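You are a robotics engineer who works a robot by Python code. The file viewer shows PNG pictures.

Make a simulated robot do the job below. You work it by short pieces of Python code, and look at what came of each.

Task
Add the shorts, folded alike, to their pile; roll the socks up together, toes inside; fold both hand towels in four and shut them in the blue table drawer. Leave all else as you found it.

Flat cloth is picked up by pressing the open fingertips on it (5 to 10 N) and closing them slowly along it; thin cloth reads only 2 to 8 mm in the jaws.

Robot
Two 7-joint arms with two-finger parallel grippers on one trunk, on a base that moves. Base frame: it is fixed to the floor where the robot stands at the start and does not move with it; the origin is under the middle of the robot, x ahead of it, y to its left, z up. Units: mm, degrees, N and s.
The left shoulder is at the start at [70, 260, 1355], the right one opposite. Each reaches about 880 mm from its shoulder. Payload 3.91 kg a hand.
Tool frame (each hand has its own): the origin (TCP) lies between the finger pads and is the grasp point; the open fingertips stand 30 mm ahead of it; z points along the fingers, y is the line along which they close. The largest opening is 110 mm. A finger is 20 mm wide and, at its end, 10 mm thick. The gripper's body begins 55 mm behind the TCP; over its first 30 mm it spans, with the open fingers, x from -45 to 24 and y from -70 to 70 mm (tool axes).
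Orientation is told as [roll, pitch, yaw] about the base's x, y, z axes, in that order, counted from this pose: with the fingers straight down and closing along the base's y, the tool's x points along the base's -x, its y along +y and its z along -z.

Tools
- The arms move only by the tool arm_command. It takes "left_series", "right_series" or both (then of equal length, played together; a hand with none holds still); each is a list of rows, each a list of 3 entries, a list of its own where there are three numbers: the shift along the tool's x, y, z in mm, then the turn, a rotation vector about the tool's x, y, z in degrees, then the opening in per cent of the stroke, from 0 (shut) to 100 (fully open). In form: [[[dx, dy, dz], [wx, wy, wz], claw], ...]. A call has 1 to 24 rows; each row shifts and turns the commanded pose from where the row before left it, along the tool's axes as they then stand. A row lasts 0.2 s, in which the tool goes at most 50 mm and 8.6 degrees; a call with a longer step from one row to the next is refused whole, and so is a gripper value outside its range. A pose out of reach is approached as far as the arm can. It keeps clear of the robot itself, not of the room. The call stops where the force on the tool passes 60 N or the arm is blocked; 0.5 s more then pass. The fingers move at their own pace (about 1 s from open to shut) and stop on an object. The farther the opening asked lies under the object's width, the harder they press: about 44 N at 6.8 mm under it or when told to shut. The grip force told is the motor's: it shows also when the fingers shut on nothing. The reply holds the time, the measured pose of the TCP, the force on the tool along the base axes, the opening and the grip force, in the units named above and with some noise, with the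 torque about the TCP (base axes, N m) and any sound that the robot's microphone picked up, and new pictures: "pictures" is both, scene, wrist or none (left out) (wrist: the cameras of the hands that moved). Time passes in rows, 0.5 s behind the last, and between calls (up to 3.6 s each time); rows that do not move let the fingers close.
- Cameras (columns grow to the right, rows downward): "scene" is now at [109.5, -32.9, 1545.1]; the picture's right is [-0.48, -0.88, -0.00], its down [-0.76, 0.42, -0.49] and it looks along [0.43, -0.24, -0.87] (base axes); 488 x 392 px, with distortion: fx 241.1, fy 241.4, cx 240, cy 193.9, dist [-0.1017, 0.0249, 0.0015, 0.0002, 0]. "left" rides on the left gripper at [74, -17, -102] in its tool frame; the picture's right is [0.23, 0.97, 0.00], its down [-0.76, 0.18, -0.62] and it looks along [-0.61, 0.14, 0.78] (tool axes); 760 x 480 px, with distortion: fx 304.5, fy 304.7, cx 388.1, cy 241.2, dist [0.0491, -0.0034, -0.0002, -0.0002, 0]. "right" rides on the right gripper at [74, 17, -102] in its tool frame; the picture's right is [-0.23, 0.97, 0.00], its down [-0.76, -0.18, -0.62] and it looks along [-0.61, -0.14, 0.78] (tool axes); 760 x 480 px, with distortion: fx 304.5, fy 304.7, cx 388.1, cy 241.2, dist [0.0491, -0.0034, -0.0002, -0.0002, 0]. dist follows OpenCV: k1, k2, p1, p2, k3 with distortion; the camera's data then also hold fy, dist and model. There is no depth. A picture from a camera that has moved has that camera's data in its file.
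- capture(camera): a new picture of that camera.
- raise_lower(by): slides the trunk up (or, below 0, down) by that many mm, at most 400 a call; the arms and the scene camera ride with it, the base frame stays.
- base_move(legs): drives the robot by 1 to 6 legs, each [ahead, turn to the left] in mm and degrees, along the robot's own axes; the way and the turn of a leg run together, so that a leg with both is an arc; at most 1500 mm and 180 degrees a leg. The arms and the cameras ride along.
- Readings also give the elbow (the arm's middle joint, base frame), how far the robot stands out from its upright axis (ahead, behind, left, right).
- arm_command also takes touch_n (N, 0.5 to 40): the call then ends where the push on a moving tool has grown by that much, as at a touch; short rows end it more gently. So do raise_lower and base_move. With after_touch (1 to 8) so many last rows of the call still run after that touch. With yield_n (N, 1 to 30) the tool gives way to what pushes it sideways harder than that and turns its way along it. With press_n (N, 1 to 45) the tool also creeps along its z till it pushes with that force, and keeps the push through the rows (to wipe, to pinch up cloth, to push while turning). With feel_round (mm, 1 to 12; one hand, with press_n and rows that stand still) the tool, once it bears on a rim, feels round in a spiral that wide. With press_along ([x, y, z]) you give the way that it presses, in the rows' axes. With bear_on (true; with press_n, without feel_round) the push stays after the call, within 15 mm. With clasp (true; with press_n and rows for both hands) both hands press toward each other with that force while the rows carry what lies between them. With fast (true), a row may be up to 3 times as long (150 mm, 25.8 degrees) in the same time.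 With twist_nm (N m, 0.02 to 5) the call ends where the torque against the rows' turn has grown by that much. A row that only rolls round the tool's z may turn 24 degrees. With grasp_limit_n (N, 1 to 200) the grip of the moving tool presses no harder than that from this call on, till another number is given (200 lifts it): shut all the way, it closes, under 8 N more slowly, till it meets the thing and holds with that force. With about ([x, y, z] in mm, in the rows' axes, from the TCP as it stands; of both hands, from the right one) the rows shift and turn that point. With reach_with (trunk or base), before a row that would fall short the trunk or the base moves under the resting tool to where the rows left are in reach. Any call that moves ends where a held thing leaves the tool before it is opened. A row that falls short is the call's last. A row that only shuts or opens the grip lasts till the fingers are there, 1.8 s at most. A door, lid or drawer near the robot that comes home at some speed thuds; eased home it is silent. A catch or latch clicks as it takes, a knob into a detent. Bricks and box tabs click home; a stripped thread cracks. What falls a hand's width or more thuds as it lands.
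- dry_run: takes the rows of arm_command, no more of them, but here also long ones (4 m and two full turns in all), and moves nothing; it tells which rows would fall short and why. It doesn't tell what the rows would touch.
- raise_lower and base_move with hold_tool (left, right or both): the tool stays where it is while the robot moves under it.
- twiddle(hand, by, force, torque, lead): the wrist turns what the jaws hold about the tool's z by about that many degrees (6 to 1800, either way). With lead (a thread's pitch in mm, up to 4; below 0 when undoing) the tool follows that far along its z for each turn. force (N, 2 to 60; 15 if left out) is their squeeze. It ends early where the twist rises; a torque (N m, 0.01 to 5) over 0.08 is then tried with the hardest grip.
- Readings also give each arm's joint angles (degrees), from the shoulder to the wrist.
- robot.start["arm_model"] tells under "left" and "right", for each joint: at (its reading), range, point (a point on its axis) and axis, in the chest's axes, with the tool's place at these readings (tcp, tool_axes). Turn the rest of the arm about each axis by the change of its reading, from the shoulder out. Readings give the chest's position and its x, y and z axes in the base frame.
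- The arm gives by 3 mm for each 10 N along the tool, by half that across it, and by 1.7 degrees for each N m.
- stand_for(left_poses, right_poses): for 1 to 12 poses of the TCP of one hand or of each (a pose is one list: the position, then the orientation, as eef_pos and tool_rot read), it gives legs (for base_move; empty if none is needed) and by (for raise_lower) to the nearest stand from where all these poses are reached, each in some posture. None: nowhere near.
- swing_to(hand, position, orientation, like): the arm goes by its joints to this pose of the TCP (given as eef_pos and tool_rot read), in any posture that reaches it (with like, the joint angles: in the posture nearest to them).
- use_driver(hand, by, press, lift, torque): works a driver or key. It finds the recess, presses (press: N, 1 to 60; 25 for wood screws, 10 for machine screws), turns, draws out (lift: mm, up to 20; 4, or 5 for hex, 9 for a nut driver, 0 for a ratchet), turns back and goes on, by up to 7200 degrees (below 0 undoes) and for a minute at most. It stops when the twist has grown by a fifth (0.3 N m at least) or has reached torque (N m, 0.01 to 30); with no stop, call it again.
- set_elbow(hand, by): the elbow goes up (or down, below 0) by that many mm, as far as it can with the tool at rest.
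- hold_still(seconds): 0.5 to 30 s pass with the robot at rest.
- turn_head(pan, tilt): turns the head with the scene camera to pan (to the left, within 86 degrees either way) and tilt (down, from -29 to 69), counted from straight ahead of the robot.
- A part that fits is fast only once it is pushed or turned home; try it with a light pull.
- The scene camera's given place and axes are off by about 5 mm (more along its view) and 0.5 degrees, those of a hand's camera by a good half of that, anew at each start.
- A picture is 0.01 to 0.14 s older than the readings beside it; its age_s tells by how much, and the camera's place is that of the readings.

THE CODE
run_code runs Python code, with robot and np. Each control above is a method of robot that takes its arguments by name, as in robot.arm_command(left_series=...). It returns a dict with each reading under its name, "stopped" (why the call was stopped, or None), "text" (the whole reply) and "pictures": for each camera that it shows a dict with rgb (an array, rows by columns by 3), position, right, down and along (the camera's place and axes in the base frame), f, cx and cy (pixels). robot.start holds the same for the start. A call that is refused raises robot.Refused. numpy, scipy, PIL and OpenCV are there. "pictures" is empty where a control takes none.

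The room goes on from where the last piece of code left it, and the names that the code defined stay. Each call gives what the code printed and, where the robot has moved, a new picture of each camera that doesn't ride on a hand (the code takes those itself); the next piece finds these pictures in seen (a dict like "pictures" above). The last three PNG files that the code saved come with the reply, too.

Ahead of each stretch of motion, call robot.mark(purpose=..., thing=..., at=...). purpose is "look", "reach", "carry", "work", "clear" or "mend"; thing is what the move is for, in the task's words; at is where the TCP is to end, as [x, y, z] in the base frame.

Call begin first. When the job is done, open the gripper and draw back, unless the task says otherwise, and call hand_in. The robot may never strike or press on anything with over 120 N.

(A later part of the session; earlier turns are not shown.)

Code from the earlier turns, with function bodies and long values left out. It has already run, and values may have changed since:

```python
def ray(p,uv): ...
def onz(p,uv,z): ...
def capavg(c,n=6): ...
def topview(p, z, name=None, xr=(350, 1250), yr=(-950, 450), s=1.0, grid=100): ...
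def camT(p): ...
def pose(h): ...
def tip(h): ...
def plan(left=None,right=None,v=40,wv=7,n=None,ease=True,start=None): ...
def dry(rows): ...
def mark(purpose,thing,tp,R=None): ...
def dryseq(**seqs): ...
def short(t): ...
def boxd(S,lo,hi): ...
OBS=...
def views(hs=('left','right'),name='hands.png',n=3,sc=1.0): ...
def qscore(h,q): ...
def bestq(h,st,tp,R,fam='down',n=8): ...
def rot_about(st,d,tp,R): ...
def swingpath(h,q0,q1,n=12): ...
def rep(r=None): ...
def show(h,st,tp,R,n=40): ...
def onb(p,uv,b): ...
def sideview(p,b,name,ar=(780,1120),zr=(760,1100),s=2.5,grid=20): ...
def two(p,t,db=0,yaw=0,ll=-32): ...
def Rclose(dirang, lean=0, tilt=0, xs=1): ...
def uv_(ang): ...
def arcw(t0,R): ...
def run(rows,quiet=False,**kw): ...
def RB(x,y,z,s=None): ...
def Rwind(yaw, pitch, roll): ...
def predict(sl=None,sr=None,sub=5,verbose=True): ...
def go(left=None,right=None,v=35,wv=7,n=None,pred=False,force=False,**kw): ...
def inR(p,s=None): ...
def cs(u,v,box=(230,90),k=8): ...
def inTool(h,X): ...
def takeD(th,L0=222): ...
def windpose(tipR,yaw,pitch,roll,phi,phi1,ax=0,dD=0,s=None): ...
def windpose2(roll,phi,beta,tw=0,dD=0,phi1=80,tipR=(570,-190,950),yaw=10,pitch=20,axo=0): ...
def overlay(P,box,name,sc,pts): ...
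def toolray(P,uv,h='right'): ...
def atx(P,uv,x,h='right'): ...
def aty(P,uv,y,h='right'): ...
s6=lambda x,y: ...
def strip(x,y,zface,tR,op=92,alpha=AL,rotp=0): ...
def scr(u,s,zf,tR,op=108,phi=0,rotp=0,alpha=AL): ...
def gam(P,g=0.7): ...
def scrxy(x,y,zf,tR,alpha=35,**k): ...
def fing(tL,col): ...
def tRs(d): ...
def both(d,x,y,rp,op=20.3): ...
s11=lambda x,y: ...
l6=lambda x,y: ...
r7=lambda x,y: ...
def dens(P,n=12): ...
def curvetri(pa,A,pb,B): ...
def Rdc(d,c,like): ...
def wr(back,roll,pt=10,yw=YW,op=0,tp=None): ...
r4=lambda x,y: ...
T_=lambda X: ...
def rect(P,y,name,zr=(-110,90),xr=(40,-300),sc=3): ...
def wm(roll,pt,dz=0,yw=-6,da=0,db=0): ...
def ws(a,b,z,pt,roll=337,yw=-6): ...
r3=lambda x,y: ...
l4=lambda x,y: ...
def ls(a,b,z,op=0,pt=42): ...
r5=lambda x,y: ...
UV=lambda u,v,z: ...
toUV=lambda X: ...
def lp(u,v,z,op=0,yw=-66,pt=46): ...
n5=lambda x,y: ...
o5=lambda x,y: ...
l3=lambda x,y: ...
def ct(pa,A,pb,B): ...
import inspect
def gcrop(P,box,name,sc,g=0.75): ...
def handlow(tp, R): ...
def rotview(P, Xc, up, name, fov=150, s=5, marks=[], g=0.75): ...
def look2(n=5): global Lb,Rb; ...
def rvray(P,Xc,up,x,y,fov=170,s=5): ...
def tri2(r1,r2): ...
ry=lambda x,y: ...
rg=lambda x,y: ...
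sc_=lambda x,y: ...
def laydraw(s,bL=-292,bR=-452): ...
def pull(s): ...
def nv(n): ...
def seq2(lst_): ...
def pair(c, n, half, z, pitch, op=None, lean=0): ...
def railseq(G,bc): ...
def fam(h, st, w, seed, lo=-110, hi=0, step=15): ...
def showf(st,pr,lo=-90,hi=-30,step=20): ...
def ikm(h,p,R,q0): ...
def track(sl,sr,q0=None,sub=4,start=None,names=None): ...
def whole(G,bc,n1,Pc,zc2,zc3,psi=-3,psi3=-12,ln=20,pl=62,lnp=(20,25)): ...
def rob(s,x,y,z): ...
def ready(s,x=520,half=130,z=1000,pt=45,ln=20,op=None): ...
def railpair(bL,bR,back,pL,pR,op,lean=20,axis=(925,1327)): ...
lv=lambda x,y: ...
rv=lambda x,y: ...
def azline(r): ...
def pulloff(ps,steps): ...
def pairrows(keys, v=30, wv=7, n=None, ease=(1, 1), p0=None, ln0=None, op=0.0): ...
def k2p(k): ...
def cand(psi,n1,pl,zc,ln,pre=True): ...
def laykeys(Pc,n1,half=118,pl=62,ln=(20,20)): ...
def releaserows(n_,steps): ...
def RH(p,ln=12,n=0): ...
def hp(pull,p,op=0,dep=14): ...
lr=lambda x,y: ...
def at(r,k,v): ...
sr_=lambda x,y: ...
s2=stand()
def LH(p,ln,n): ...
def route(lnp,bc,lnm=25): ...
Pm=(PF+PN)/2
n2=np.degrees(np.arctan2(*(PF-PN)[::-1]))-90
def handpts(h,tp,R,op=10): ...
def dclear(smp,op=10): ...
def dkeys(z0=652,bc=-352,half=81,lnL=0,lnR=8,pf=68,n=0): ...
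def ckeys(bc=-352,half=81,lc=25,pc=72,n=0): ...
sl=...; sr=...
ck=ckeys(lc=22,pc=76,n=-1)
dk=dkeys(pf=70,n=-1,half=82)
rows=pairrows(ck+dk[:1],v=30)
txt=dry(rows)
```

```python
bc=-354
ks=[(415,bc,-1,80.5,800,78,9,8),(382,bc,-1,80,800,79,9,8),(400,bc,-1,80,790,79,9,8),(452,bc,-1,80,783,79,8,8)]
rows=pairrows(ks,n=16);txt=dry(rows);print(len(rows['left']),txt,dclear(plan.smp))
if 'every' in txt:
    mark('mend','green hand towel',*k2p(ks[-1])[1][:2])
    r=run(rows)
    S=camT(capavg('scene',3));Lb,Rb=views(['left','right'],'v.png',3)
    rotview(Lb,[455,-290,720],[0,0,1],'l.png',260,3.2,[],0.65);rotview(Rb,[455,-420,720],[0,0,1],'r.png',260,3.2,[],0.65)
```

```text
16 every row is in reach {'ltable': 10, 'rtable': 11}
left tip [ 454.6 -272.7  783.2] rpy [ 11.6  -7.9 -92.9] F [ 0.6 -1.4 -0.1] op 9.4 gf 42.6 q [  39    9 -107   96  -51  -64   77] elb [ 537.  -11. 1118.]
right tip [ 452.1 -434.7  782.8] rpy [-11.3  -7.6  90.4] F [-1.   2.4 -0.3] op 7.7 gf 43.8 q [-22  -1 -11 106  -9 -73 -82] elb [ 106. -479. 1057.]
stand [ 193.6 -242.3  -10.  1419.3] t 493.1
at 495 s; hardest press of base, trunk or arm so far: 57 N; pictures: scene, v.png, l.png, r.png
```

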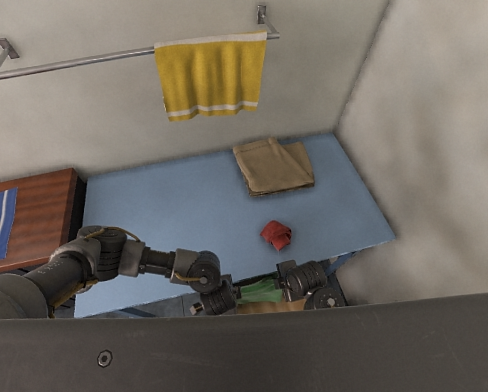

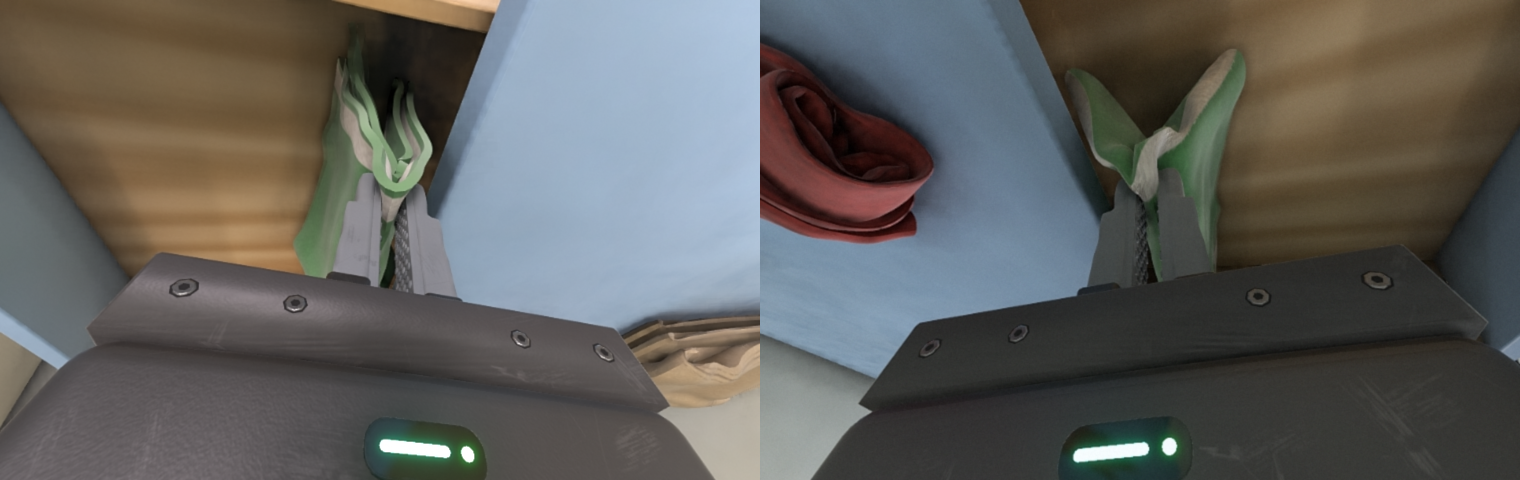

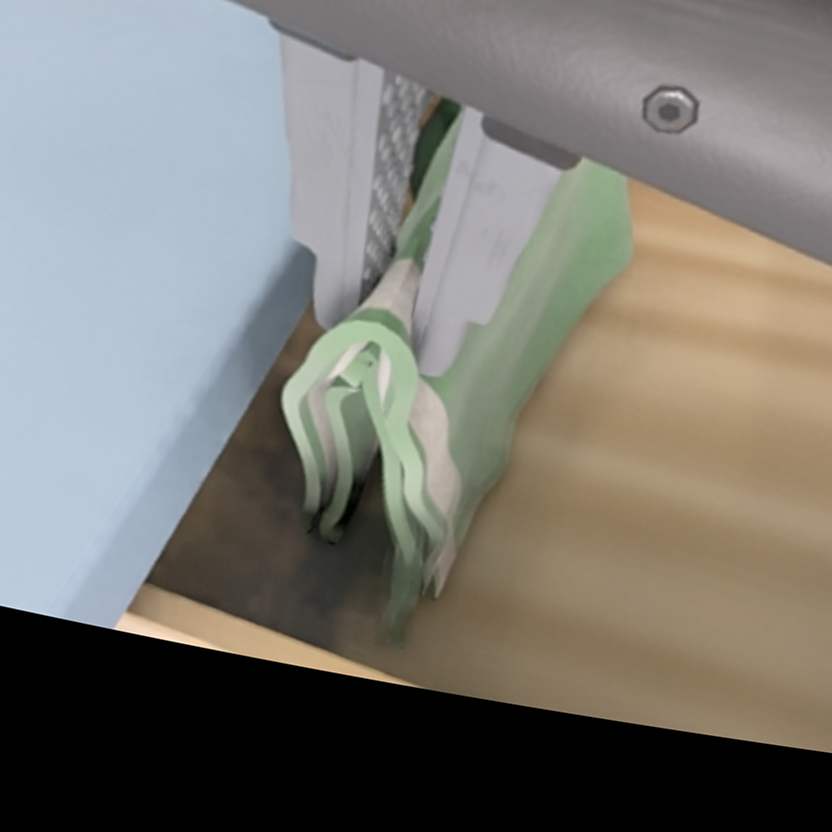

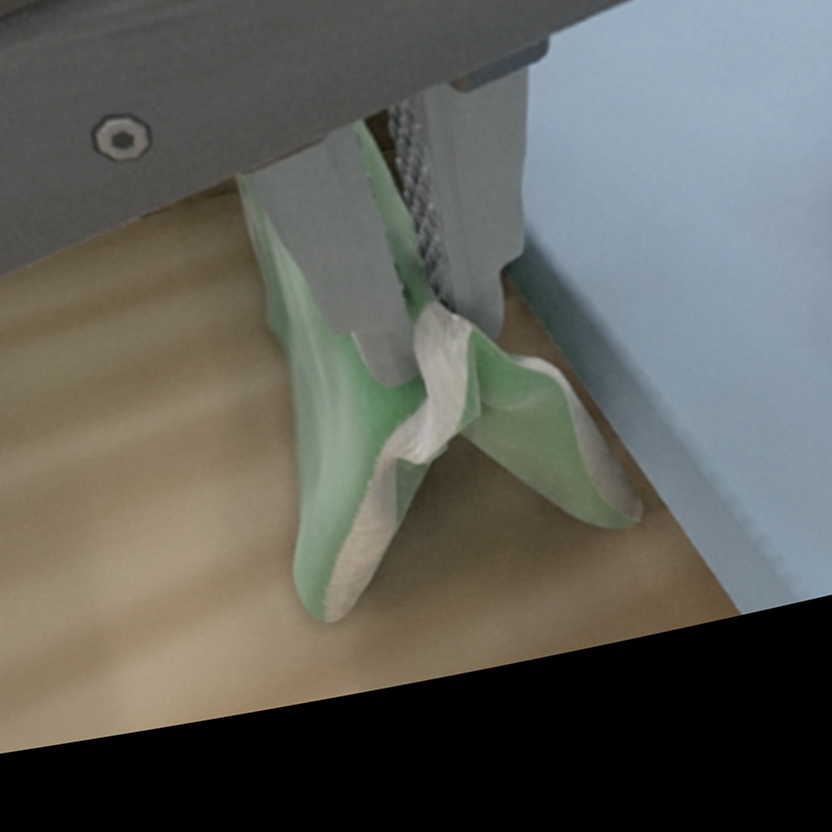

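```python
def onsphere(r,c,rad):
    C,d=r;w=C-np.array(c);b_=w@d;D=b_*b_-(w@w-rad*rad)
    return (C+d*(-b_+np.sqrt(max(D,0)))).round()
rr_=lambda x,y:rvray(Rb,[455,-420,720],[0,0,1],x,y,260,3.2);ll_=lambda x,y:rvray(Lb,[455,-290,720],[0,0,1],x,y,260,3.2)
print('R near',onsphere(rr_(330,622),tip('right'),114),'R far',onsphere(rr_(640,520),tip('right'),114))
print('R near tri',tri2(rr_(330,622),ll_(632,245)))
print('L near',onsphere(ll_(437,597),tip('left'),114),onsphere(ll_(395,643),tip('left'),118),'L far',onsphere(ll_(310,530),tip('left'),114))
for p1 in(60,52):
    ks=[(456,bc,-1,80,778,p1,10,9),(436,bc,-1,80,752,p1,8,8),(395,bc,-1,80,716,p1+5,4,8),(350,bc,-1,80,669,68,0,8)]
    rows=pairrows(ks,v=24);print(p1,len(rows['left']),dry(rows),dclear(plan.smp))
```

```text
R near [ 409. -458.  680.] R far [ 513. -470.  693.]
R near tri (array([ 405.5327039 , -452.98497413,  665.25338663]), np.float64(6.531080142524278))
L near [ 434. -253.  673.] [ 442. -234.  672.] L far [ 484. -260.  674.]
60 11 every row is in reach {'ldwallL': 15, 'ldfront': 29, 'ltable': 11, 'rdwallR': 15, 'rdfront': 26, 'rtable': 14}
52 12 every row is in reach {'ldwallL': 15, 'ldfront': 29, 'ltable': 12, 'rdwallR': 15, 'rdfront': 26, 'rtable': 14}
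at 495 s; hardest press of base, trunk or arm so far: 57 N; pictures: scene
```

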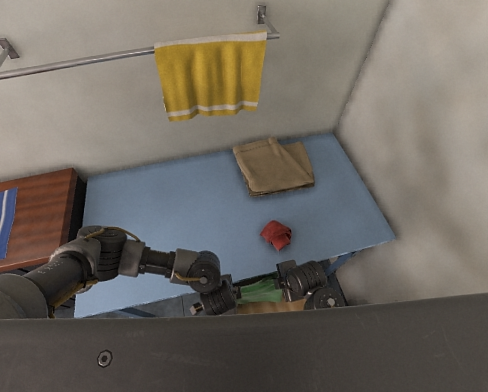

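```python
ks=[(460,bc,-1,80,781,47,9,9)]
rows=pairrows(ks,n=7);txt=dry(rows);print(len(rows['left']),txt,dclear(plan.smp))
sl,sr=seq2([(s2,k2p(k)) for k in ks+[(436,bc,-1,80,752,47,8,8),(395,bc,-1,80,716,55,4,8),(350,bc,-1,80,669,68,0,8)]]);t2=short(dryseq(left=sl,right=sr));print(t2)
if 'every' in txt and 'every' in t2:
    mark('work','green hand towel',*k2p(ks[-1])[1][:2])
    r=run(rows)
    Lb,Rb=views(['left','right'],'v.png',3)
    rotview(Lb,[455,-290,720],[0,0,1],'l.png',260,3.2,[],0.65);rotview(Rb,[455,-420,720],[0,0,1],'r.png',260,3.2,[],0.65)
```

```text
7 every row is in reach {'ltable': 11, 'rtable': 14}
every row is in reach
left tip [ 461.6 -273.7  780.9] rpy [ 43.1  -6.3 -96.6] F [ 0.4 -0.8 -0.2] op 8.8 gf 40.2 q [  39   -4 -135   88  -31  -93   83] elb [ 512.  -89. 1113.]
right tip [ 457.7 -434.5  780.9] rpy [-43.2  -6.4  95.8] F [-1.6  3.2 -0.4] op 7.3 gf 44.0 q [-32   5 -15 100  -2 -25 -88] elb [  37. -507. 1085.]
stand [ 193.6 -242.3  -10.  1419.5] t 497.1
at 498 s; hardest press of base, trunk or arm so far: 57 N; pictures: scene, v.png, l.png, r.png
```

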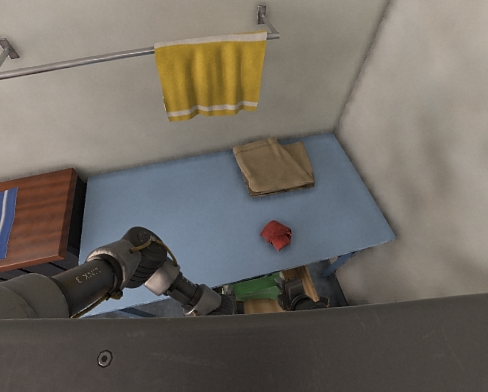

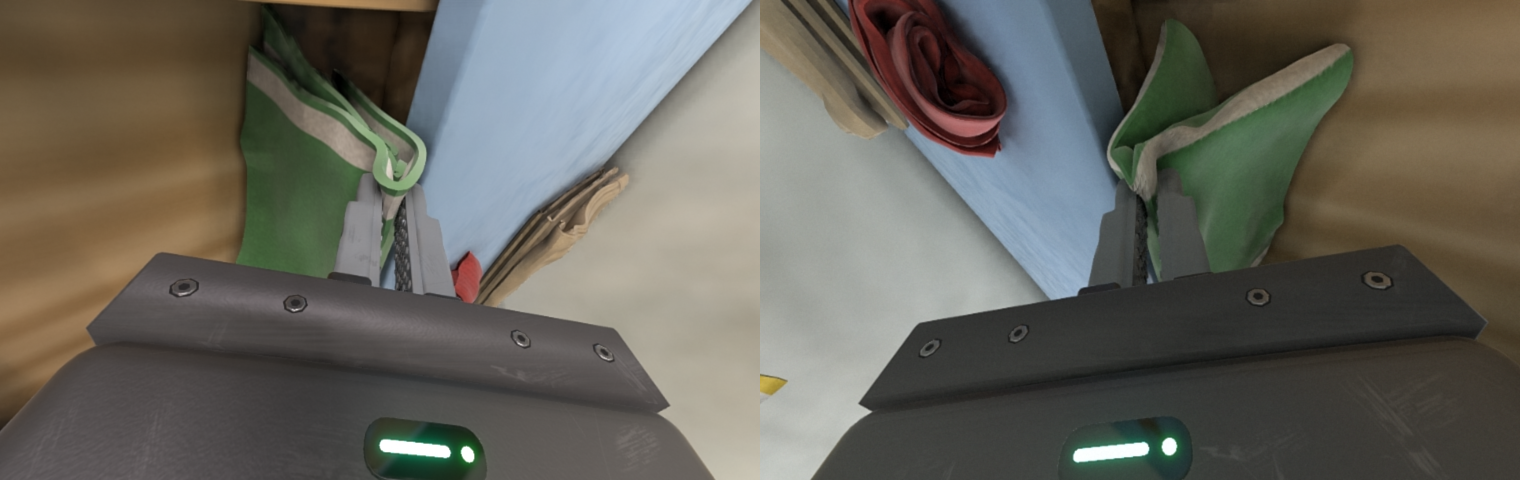

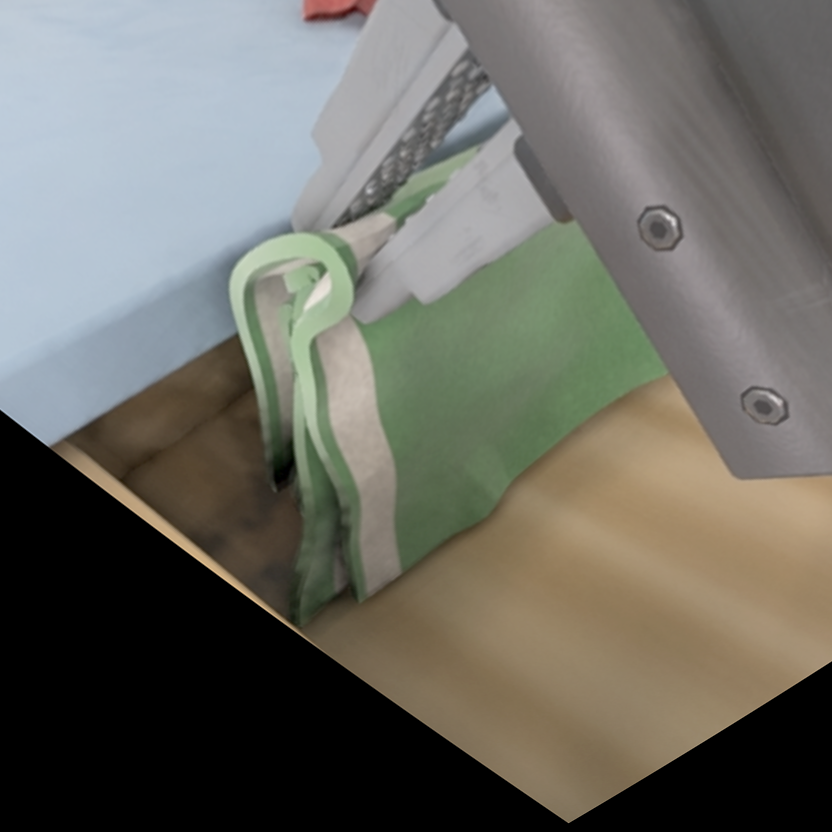

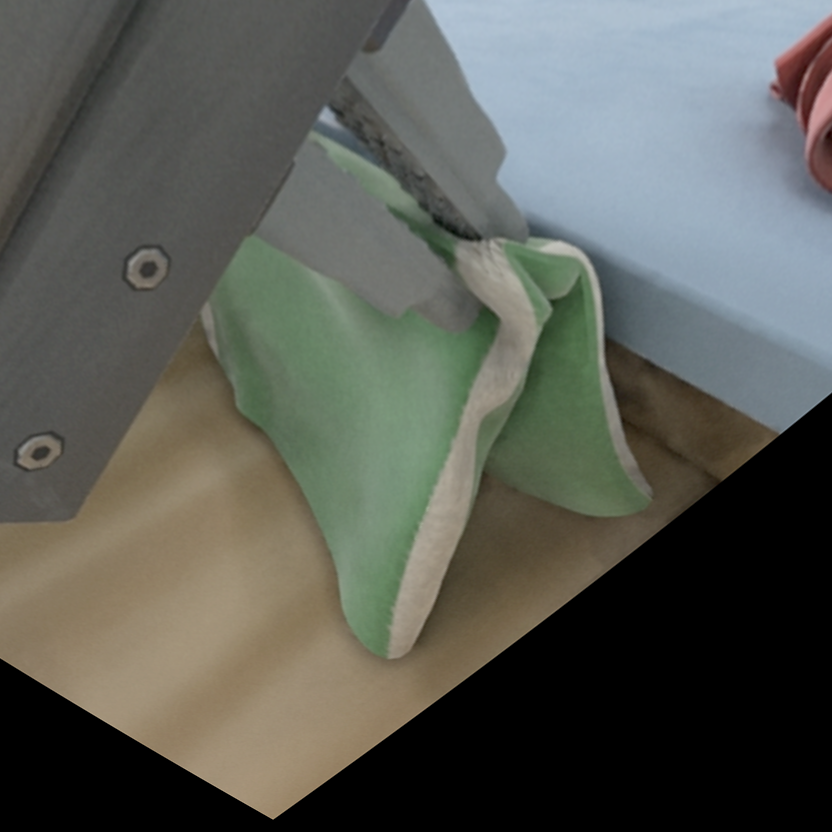

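```python
print('R near',onsphere(rr_(395,658),tip('right'),116),'R far',onsphere(rr_(650,497),tip('right'),114))
print('L near',onsphere(ll_(360,600),tip('left'),114),onsphere(ll_(300,628),tip('left'),120),'L far',onsphere(ll_(275,490),tip('left'),110))
print('tri L near outer',tri2(ll_(360,600),rr_(215,345)),'mid',tri2(ll_(495,515),rr_(240,412)))
# floor / back wall junction
print([at(ll_(170,440),2,z) for z in(648,656)],[at(rr_(680,455),2,z) for z in(648,656)])
print(Lb['position'],Rb['position'])
```

```text
R near [ 413. -460.  677.] R far [ 510. -477.  689.]
L near [ 447. -251.  670.] [ 457. -232.  668.] L far [ 498. -262.  678.]
tri L near outer (array([ 454.83968848, -257.49078634,  652.49431759]), np.float64(0.08986009454087045)) mid (array([ 436.88217508, -316.30943504,  656.84032075]), np.float64(1.4983113416752045))
[array([ 579.1, -265.1,  648. ]), array([ 571. , -261.8,  656. ])] [array([ 576.6, -460. ,  648. ]), array([ 568.4, -462.6,  656. ])]
[ 368.16648318 -180.42533265  857.5       ] [ 363.24073154 -526.75384284  857.        ]
at 498 s; hardest press of base, trunk or arm so far: 57 N; pictures: none, as the robot has not moved
```

```python
for af,pf,lnL,nf in[(314,79,2,-1),(314,79,6,-5),(322,76,3,-3)]:
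    ks=[(438,bc,-1,80,770,45,9,9),(405,bc,-1,80,760,47,8,8),(366,bc,(nf-1)/2,80,722,60,lnL+2,8),(af+16,bc,nf,80,686,pf-5,lnL,8),(af,bc,nf,80,669,pf,lnL,8)]
    rows=pairrows(ks,v=22);print(af,pf,len(rows['left']),dry(rows),dclear(plan.smp))
sl,sr=seq2([(s2,k2p(k)) for k in ks]);track(sl,sr,sub=3);
```

```text
314 79 10 every row is in reach {'ldwallL': 27, 'ldfront': 17, 'ltable': 13, 'rdwallR': 21, 'rdfront': 13, 'rtable': 15}
314 79 10 every row is in reach {'ldwallL': 22, 'ldfront': 22, 'ltable': 13, 'rdwallR': 23, 'rdfront': 6, 'rtable': 15}
322 76 10 every row is in reach {'ldwallL': 25, 'ldfront': 21, 'ltable': 13, 'rdwallR': 21, 'rdfront': 12, 'rtable': 15}
1 (0, [36, -8, -139, 83, -31, -95, 86]) (0, [-35, 6, -15, 98, -1, -17, -88]) {'table': 21}
2 (0, [32, -9, -139, 81, -32, -95, 87]) (0, [-38, 5, -15, 97, 0, -16, -89]) {'cab': 47, 'table': 46}
3 (0, [29, -8, -135, 78, -32, -82, 83]) (0, [-38, 5, -15, 95, 0, -27, -87]) {'cab': 47}
4 (0, [27, -7, -132, 72, -30, -69, 77]) (0, [-35, 4, -14, 90, -2, -36, -85]) {}
5 (0, [26, -7, -131, 69, -27, -63, 73]) (0, [-34, 3, -13, 87, -3, -39, -84]) {}
at 498 s; hardest press of base, trunk or arm so far: 57 N; pictures: scene
```

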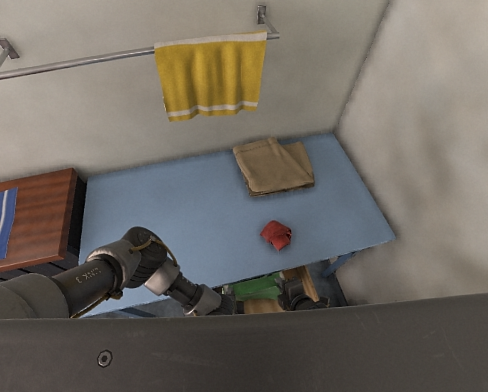

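```python
ks=[(440,bc,-1,80,771,45,9,9),(410,bc,-1,80,762,46,8,8),(378,bc,-1,80,738,55,5,8)]
rows=pairrows(ks,n=9);txt=dry(rows);print(txt,dclear(plan.smp))
if 'every' in txt:
    mark('work','green hand towel',*k2p(ks[-1])[1][:2])
    r=run(rows)
    Lb,Rb=views(['left','right'],'v.png',3)
    rotview(Lb,[410,-290,690],[0,0,1],'l.png',220,3.6,[],0.65);rotview(Rb,[410,-420,690],[0,0,1],'r.png',220,3.6,[],0.65)
```

```text
every row is in reach {'ldwallL': 38, 'ltable': 13, 'rtable': 15}
left tip [ 379.4 -274.1  737.6] rpy [ 35.4  -4.  -93.9] F [ 0.4 -0.2 -0.1] op 8.8 gf 39.5 q [  29   -7 -134   79  -30  -89   81] elb [ 453.  -96. 1082.]
right tip [ 376.1 -433.   738.4] rpy [-35.4  -6.6  93.7] F [-1.4  2.2  0. ] op 7.3 gf 43.7 q [-38   5 -15  97  -1 -23 -88] elb [   5. -500. 1103.]
stand [ 193.6 -242.3  -10.  1418.7] t 500.6
at 501 s; hardest press of base, trunk or arm so far: 57 N; pictures: scene, v.png, l.png, r.png
```

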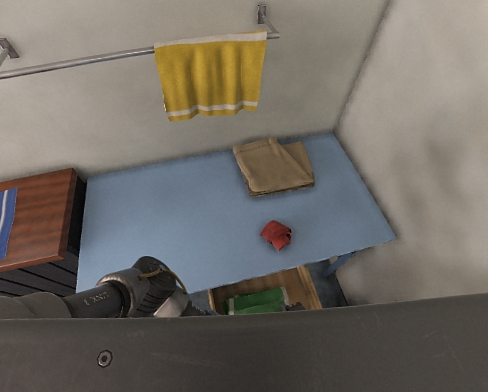

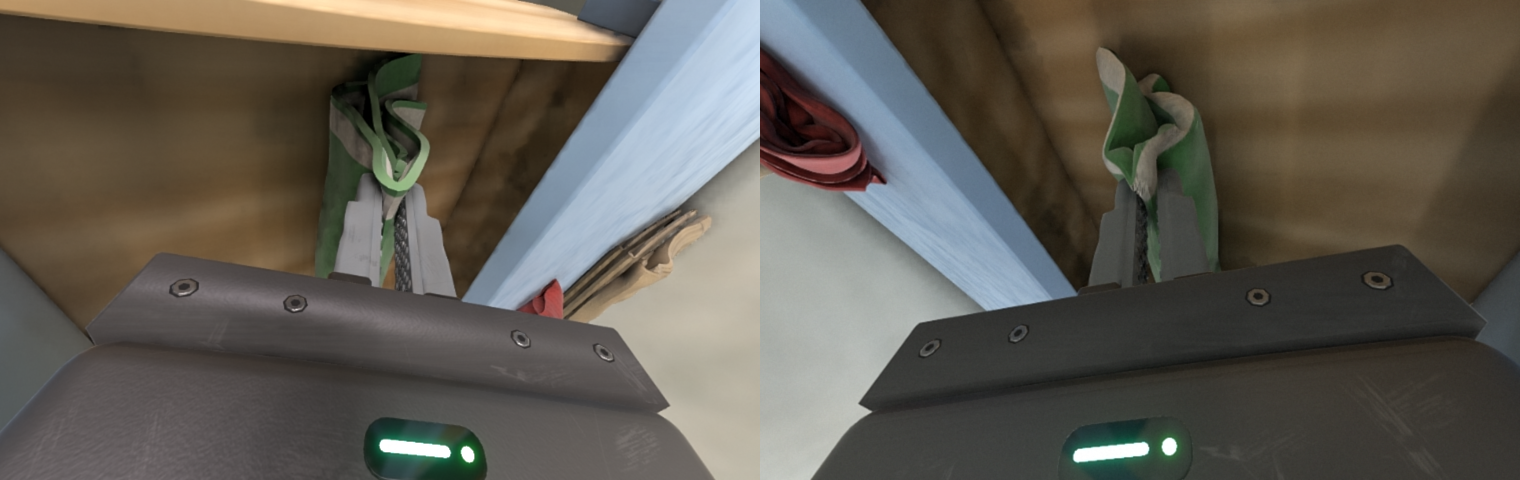

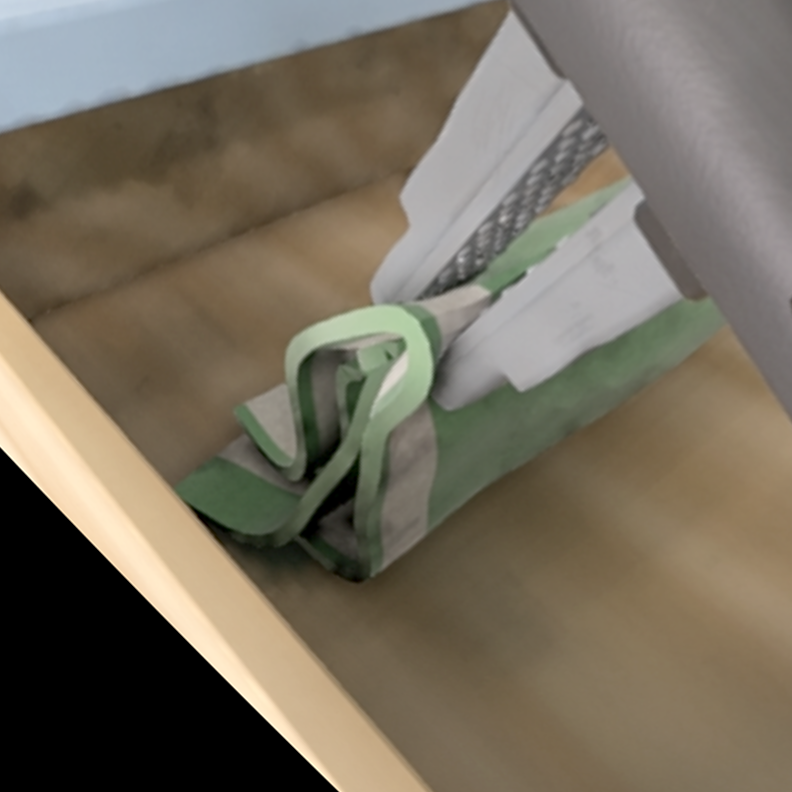

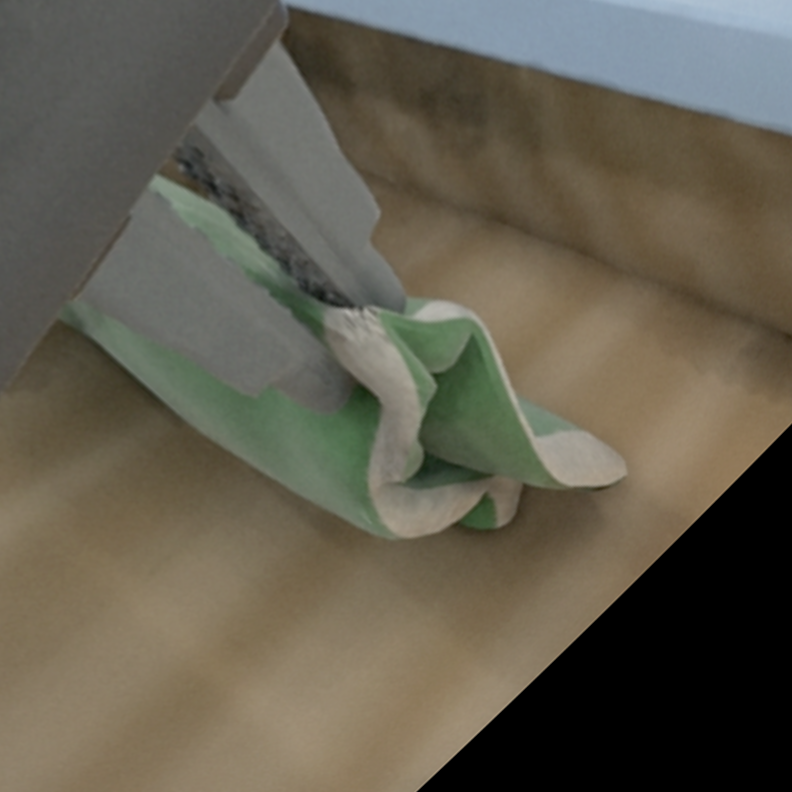

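```python
ks=[(340,bc,-1,80,722,67,3,7),(301,bc,-1,80,704,78,2,6),(304,bc,-1,80,685,81,2,6),(313,bc,-1,80,670,80,2,6)]
rows=pairrows(ks,n=12);txt=dry(rows);dc=dclear(plan.smp);print(txt,dc)
if 'every' in txt and min(dc.values())>=8:
    mark('work','green hand towel',*k2p(ks[-1])[1][:2])
    r=run(rows)
    Lb,Rb=views(['left','right'],'v.png',3)
    rotview(Lb,[350,-280,670],[0,0,1],'l.png',200,4,[],0.65);rotview(Rb,[350,-430,670],[0,0,1],'r.png',200,4,[],0.65)
```

```text
every row is in reach {'ldwallL': 29, 'ldfront': 13, 'rdwallR': 28, 'rdfront': 10}
left tip [ 312.  -276.2  673. ] rpy [  9.1  -2.6 -91.4] F [-0.3 -1.6  9.4] op 8.4 gf 38.1 q [  25   -5 -125   70  -31  -60   73] elb [ 435.  -82. 1073.]
right tip [ 309.5 -432.1  674.3] rpy [-9.6 -6.1 89.7] F [-5.4  2.4 13.7] op 6.6 gf 43.8 q [-33   2 -14  89   0 -46 -88] elb [  35. -485. 1087.]
stand [ 193.5 -242.3  -10.  1420.1] t 503.4
at 503 s; hardest press of base, trunk or arm so far: 57 N; pictures: scene, v.png, l.png, r.png
```

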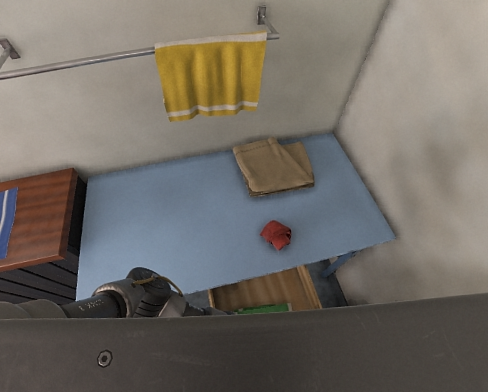

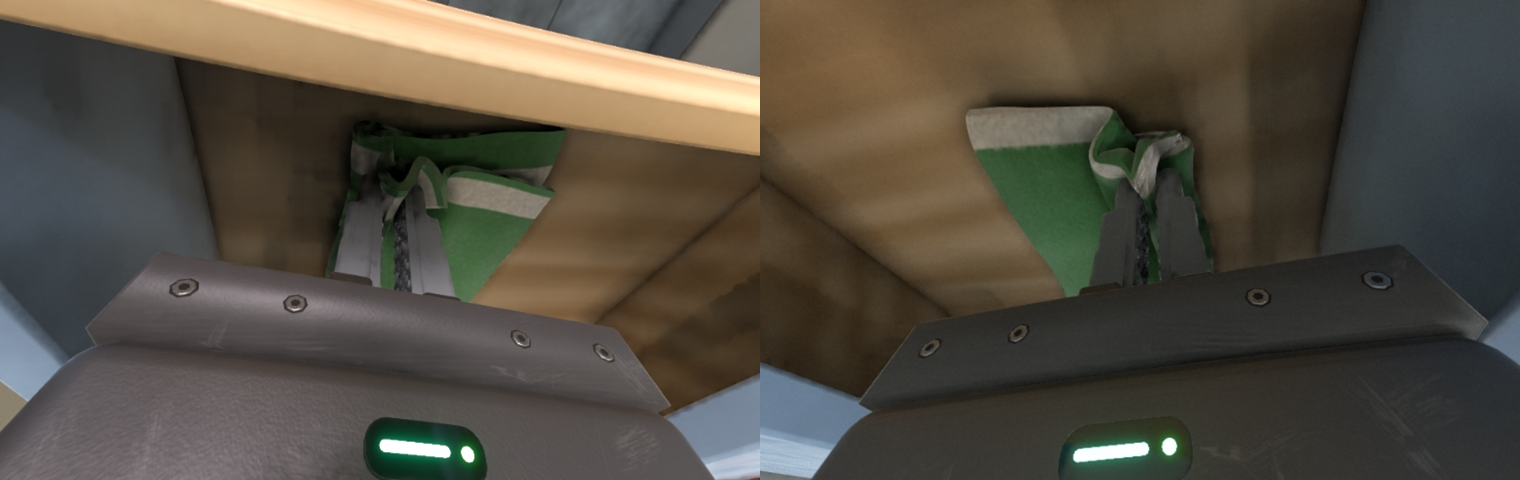

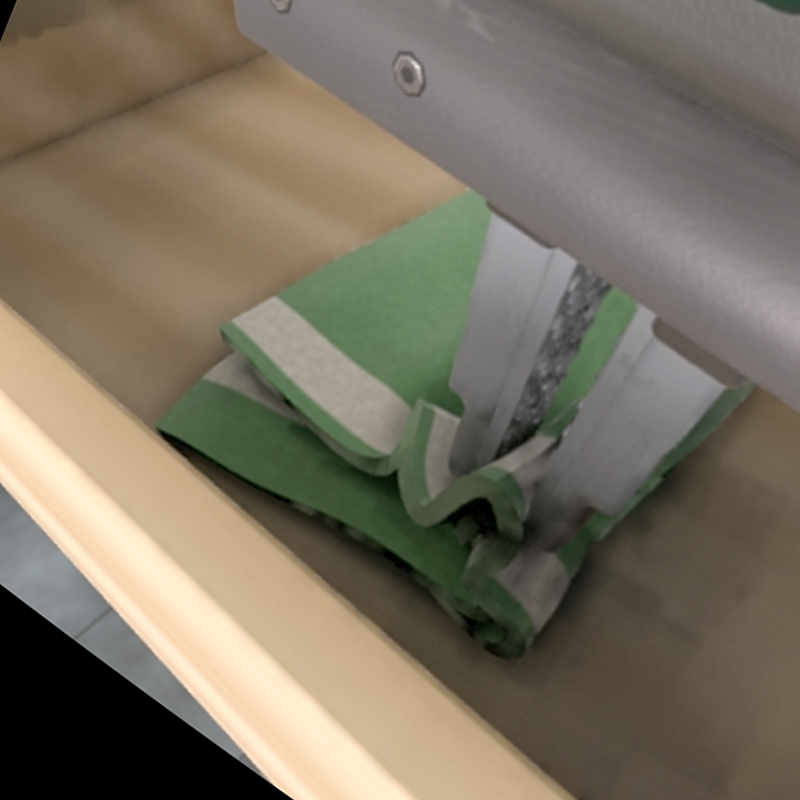

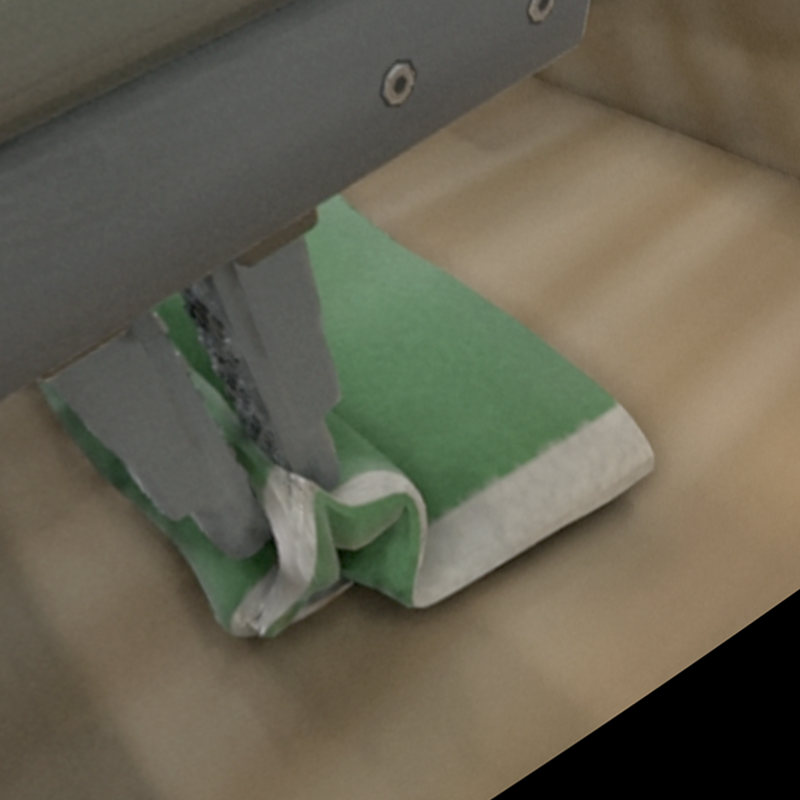

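```python
def rawray(P,u,v):
    d=ray(P,u,v) if 0 else None
    X=onz(P,(u,v),600) if 0 else None
    return X
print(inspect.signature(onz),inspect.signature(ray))
im1=rotview(Lb,[225,-300,710],[0,0,1],'l.png',240,3.2,[([a,b,z],c) for a,z,c in((224,752,'red'),(224,652,'yellow'),(206,752,'cyan')) for b in range(-560,-200,40)],0.6)
im2=rotview(Rb,[225,-420,710],[0,0,1],'r.png',240,3.2,[([a,b,z],c) for a,z,c in((224,752,'red'),(224,652,'yellow'),(206,752,'cyan')) for b in range(-560,-200,40)],0.6)
print(Lb['position'],Rb['position'])
ll2=lambda x,y:rvray(Lb,[350,-280,670],[0,0,1],x,y,200,4);rr2=lambda x,y:rvray(Rb,[350,-430,670],[0,0,1],x,y,200,4)
print('top L corner',at(ll2(222,330),2,672),'2nd',at(ll2(160,428),2,666),'R corner',at(rr2(654,465),2,670))
```

```text
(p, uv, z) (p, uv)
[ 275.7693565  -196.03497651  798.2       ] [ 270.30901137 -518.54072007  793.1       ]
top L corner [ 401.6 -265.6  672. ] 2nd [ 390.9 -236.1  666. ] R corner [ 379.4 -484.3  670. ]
at 503 s; hardest press of base, trunk or arm so far: 57 N; pictures: l.png, r.png
```

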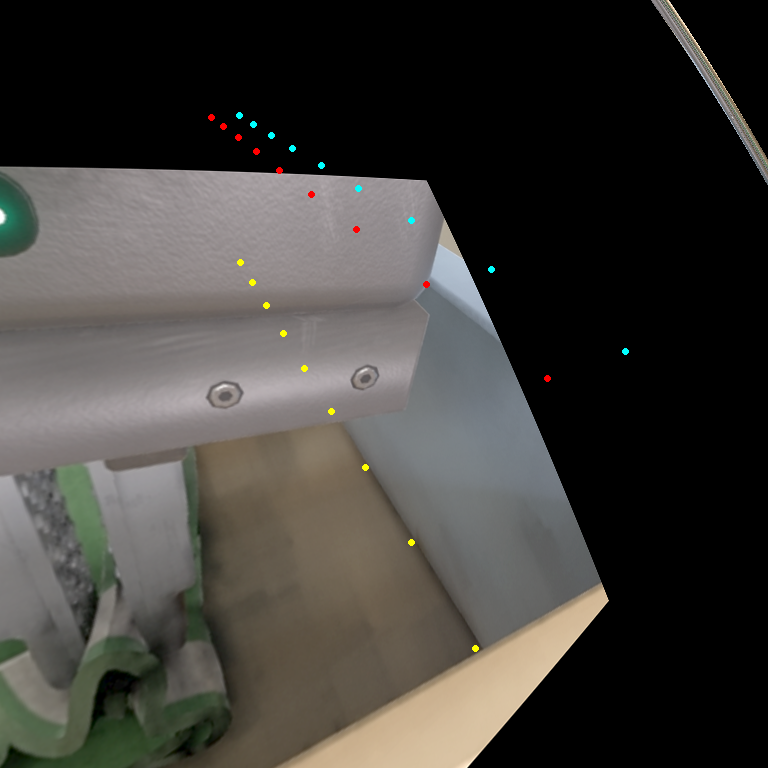

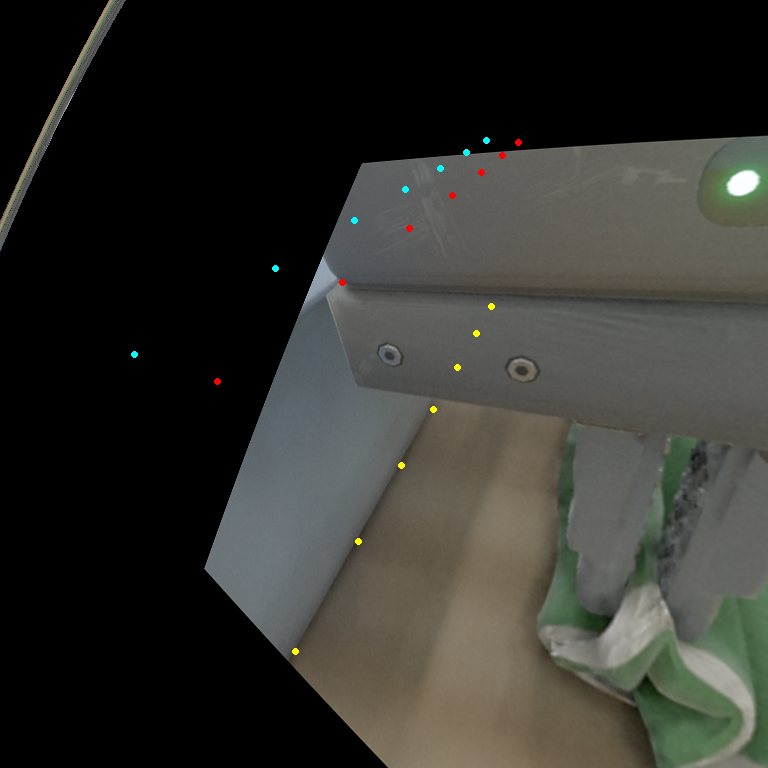

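```python
OBS['dfront']=([206,-580,640],[226,-172,752])
ks=[(305,bc,-1,79.5,686,84,3,4),(272,bc,-1,79.5,688,85,3,4),(267,bc,-1,79.5,684,85,3,4)]
rows=pairrows(ks,n=8);txt=dry(rows);dc=dclear(plan.smp);print(txt,dc)
sl,sr=seq2([(s2,k2p(k)) for k in ks]);track(sl,sr,sub=2)
if 'every' in txt and min(dc.values())>=8:
    mark('mend','green hand towel',*k2p(ks[-1])[1][:2])
    r=run(rows)
    Lb,Rb=views(['left','right'],'v.png',3)
    rotview(Lb,[320,-280,670],[0,0,1],'l.png',200,4,[],0.65);rotview(Rb,[320,-430,670],[0,0,1],'r.png',200,4,[],0.65)
```

```text
every row is in reach {'ldwallL': 31, 'ldfront': 11, 'rdwallR': 32, 'rdfront': 10}
1 (0, [25, -3, -121, 74, -34, -61, 73]) (0, [-34, 2, -16, 92, 6, -53, -90]) {}
2 (0, [22, -3, -121, 74, -33, -63, 72]) (0, [-37, 3, -17, 94, 6, -51, -90]) {}
3 (0, [21, -3, -122, 73, -31, -63, 70]) (0, [-38, 3, -16, 93, 6, -50, -89]) {}
left tip [ 270.4 -273.8  681.3] rpy [  5.4  -2.5 -91.3] F [ 0.4 -2.8  1.1] op 8.4 gf 38.0 q [  22   -4 -123   72  -33  -62   73] elb [ 418.  -75. 1065.]
right tip [ 268.3 -433.8  680.3] rpy [-5.5 -3.8 89.4] F [0.7 3.3 1.9] op 6.6 gf 44.1 q [-37   2 -16  92   7 -49 -91] elb [  12. -484. 1099.]
stand [ 193.6 -242.3  -10.  1419.2] t 505.5
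at 505 s; hardest press of base, trunk or arm so far: 57 N; pictures: scene, v.png, l.png, r.png
```

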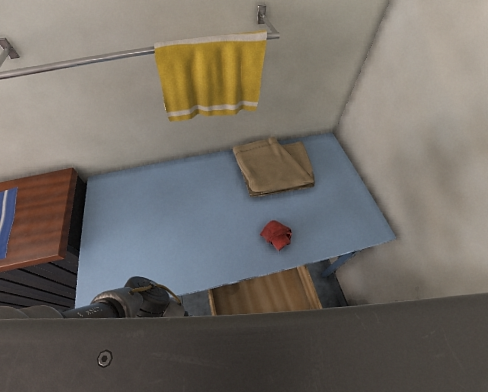

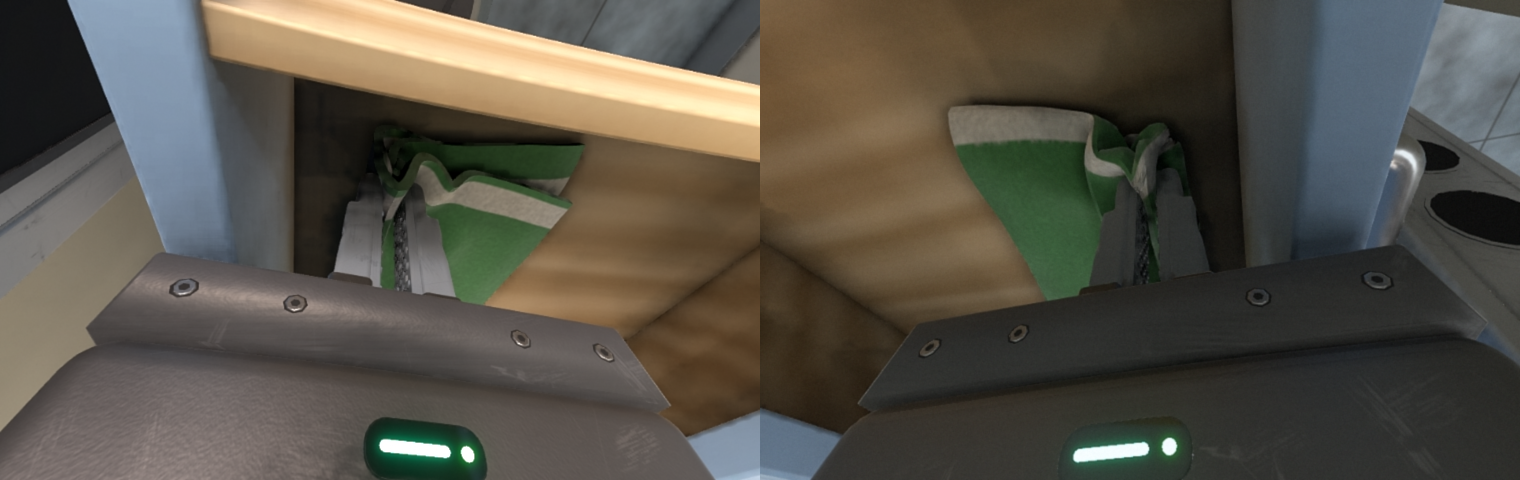

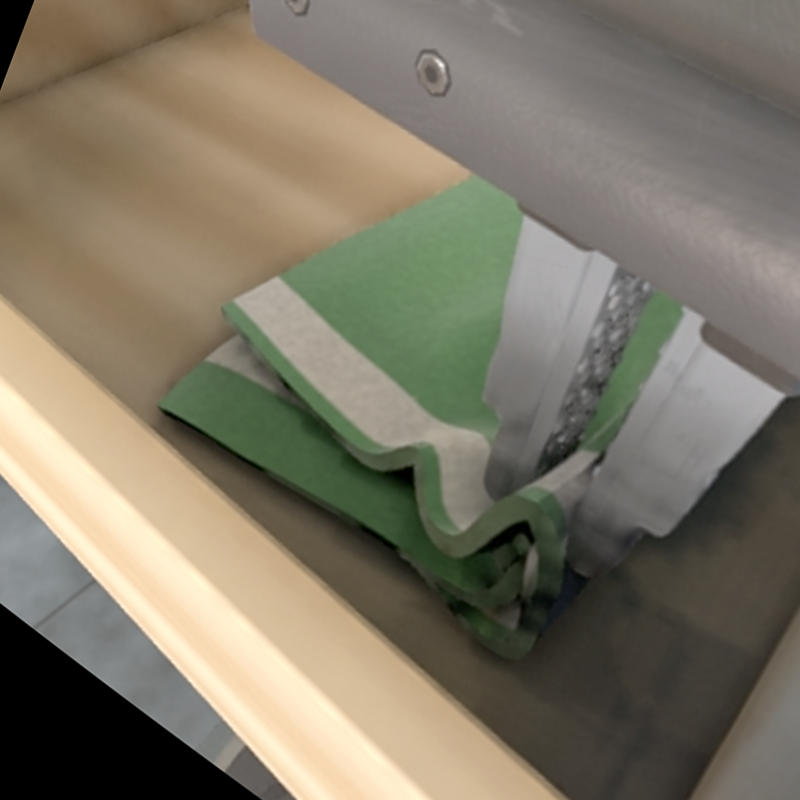

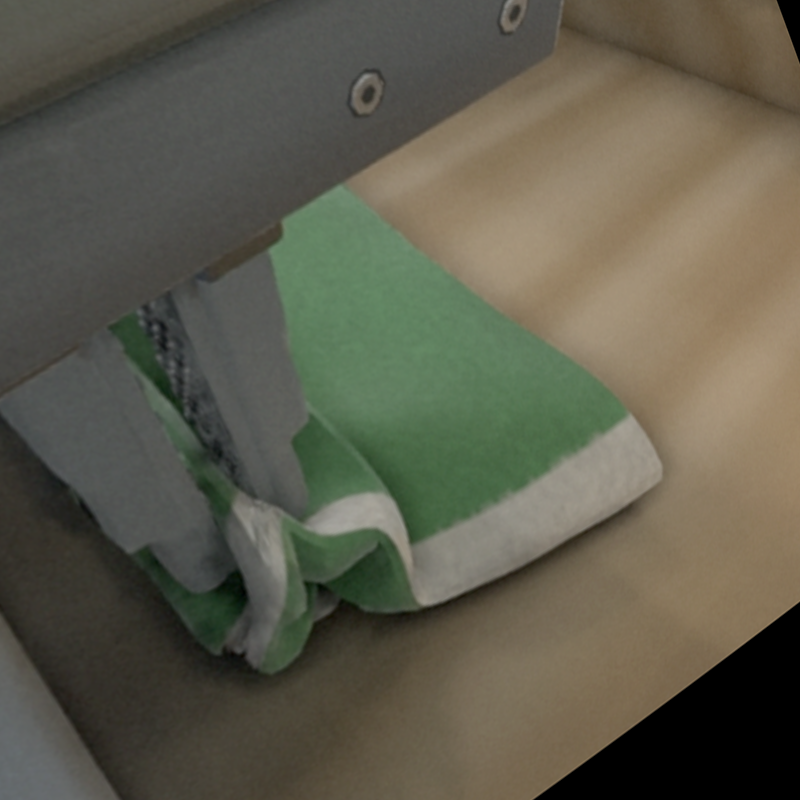

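```python
mark('clear','green hand towel',[285,-434,800],pose('right')[1])
rows=releaserows(0,[(-1,1.5,16),(-2,2,28),(-1,5,33),(0,12,33),(1,20,33),(0,30,33),(-8,32,36),(-12,18,40)])
print(robot.dry_run(left_series=rows['left'],right_series=rows['right'])['text'])
r=run(rows)
S=camT(capavg('scene',3));Lb,Rb=views(['left','right'],'v.png',4)
topview(Lb,668,'l.png',(200,440),(-540,-190),2.8,20);topview(Rb,668,'r.png',(200,440),(-540,-190),2.8,20)
```

```text
every row is in reach
left tip [ 293.1 -272.   801.8] rpy [  5.6  -2.5 -91. ] F [ 0.4 -0.1  0.2] op 39.9 gf 0.1 q [  2   5 -77  98 -71 -92  68] elb [ 331.   -0. 1040.]
right tip [ 291.2 -434.7  800.4] rpy [-5.6 -3.7 89.3] F [-0.8  0.6  0. ] op 40.2 gf 0.0 q [ -41    7  -27  118   30  -69 -104] elb [ -12. -506. 1115.]
stand [ 193.6 -242.3  -10.  1419.2] t 507.7
at 508 s; hardest press of base, trunk or arm so far: 57 N; pictures: scene, v.png, l.png, r.png
```

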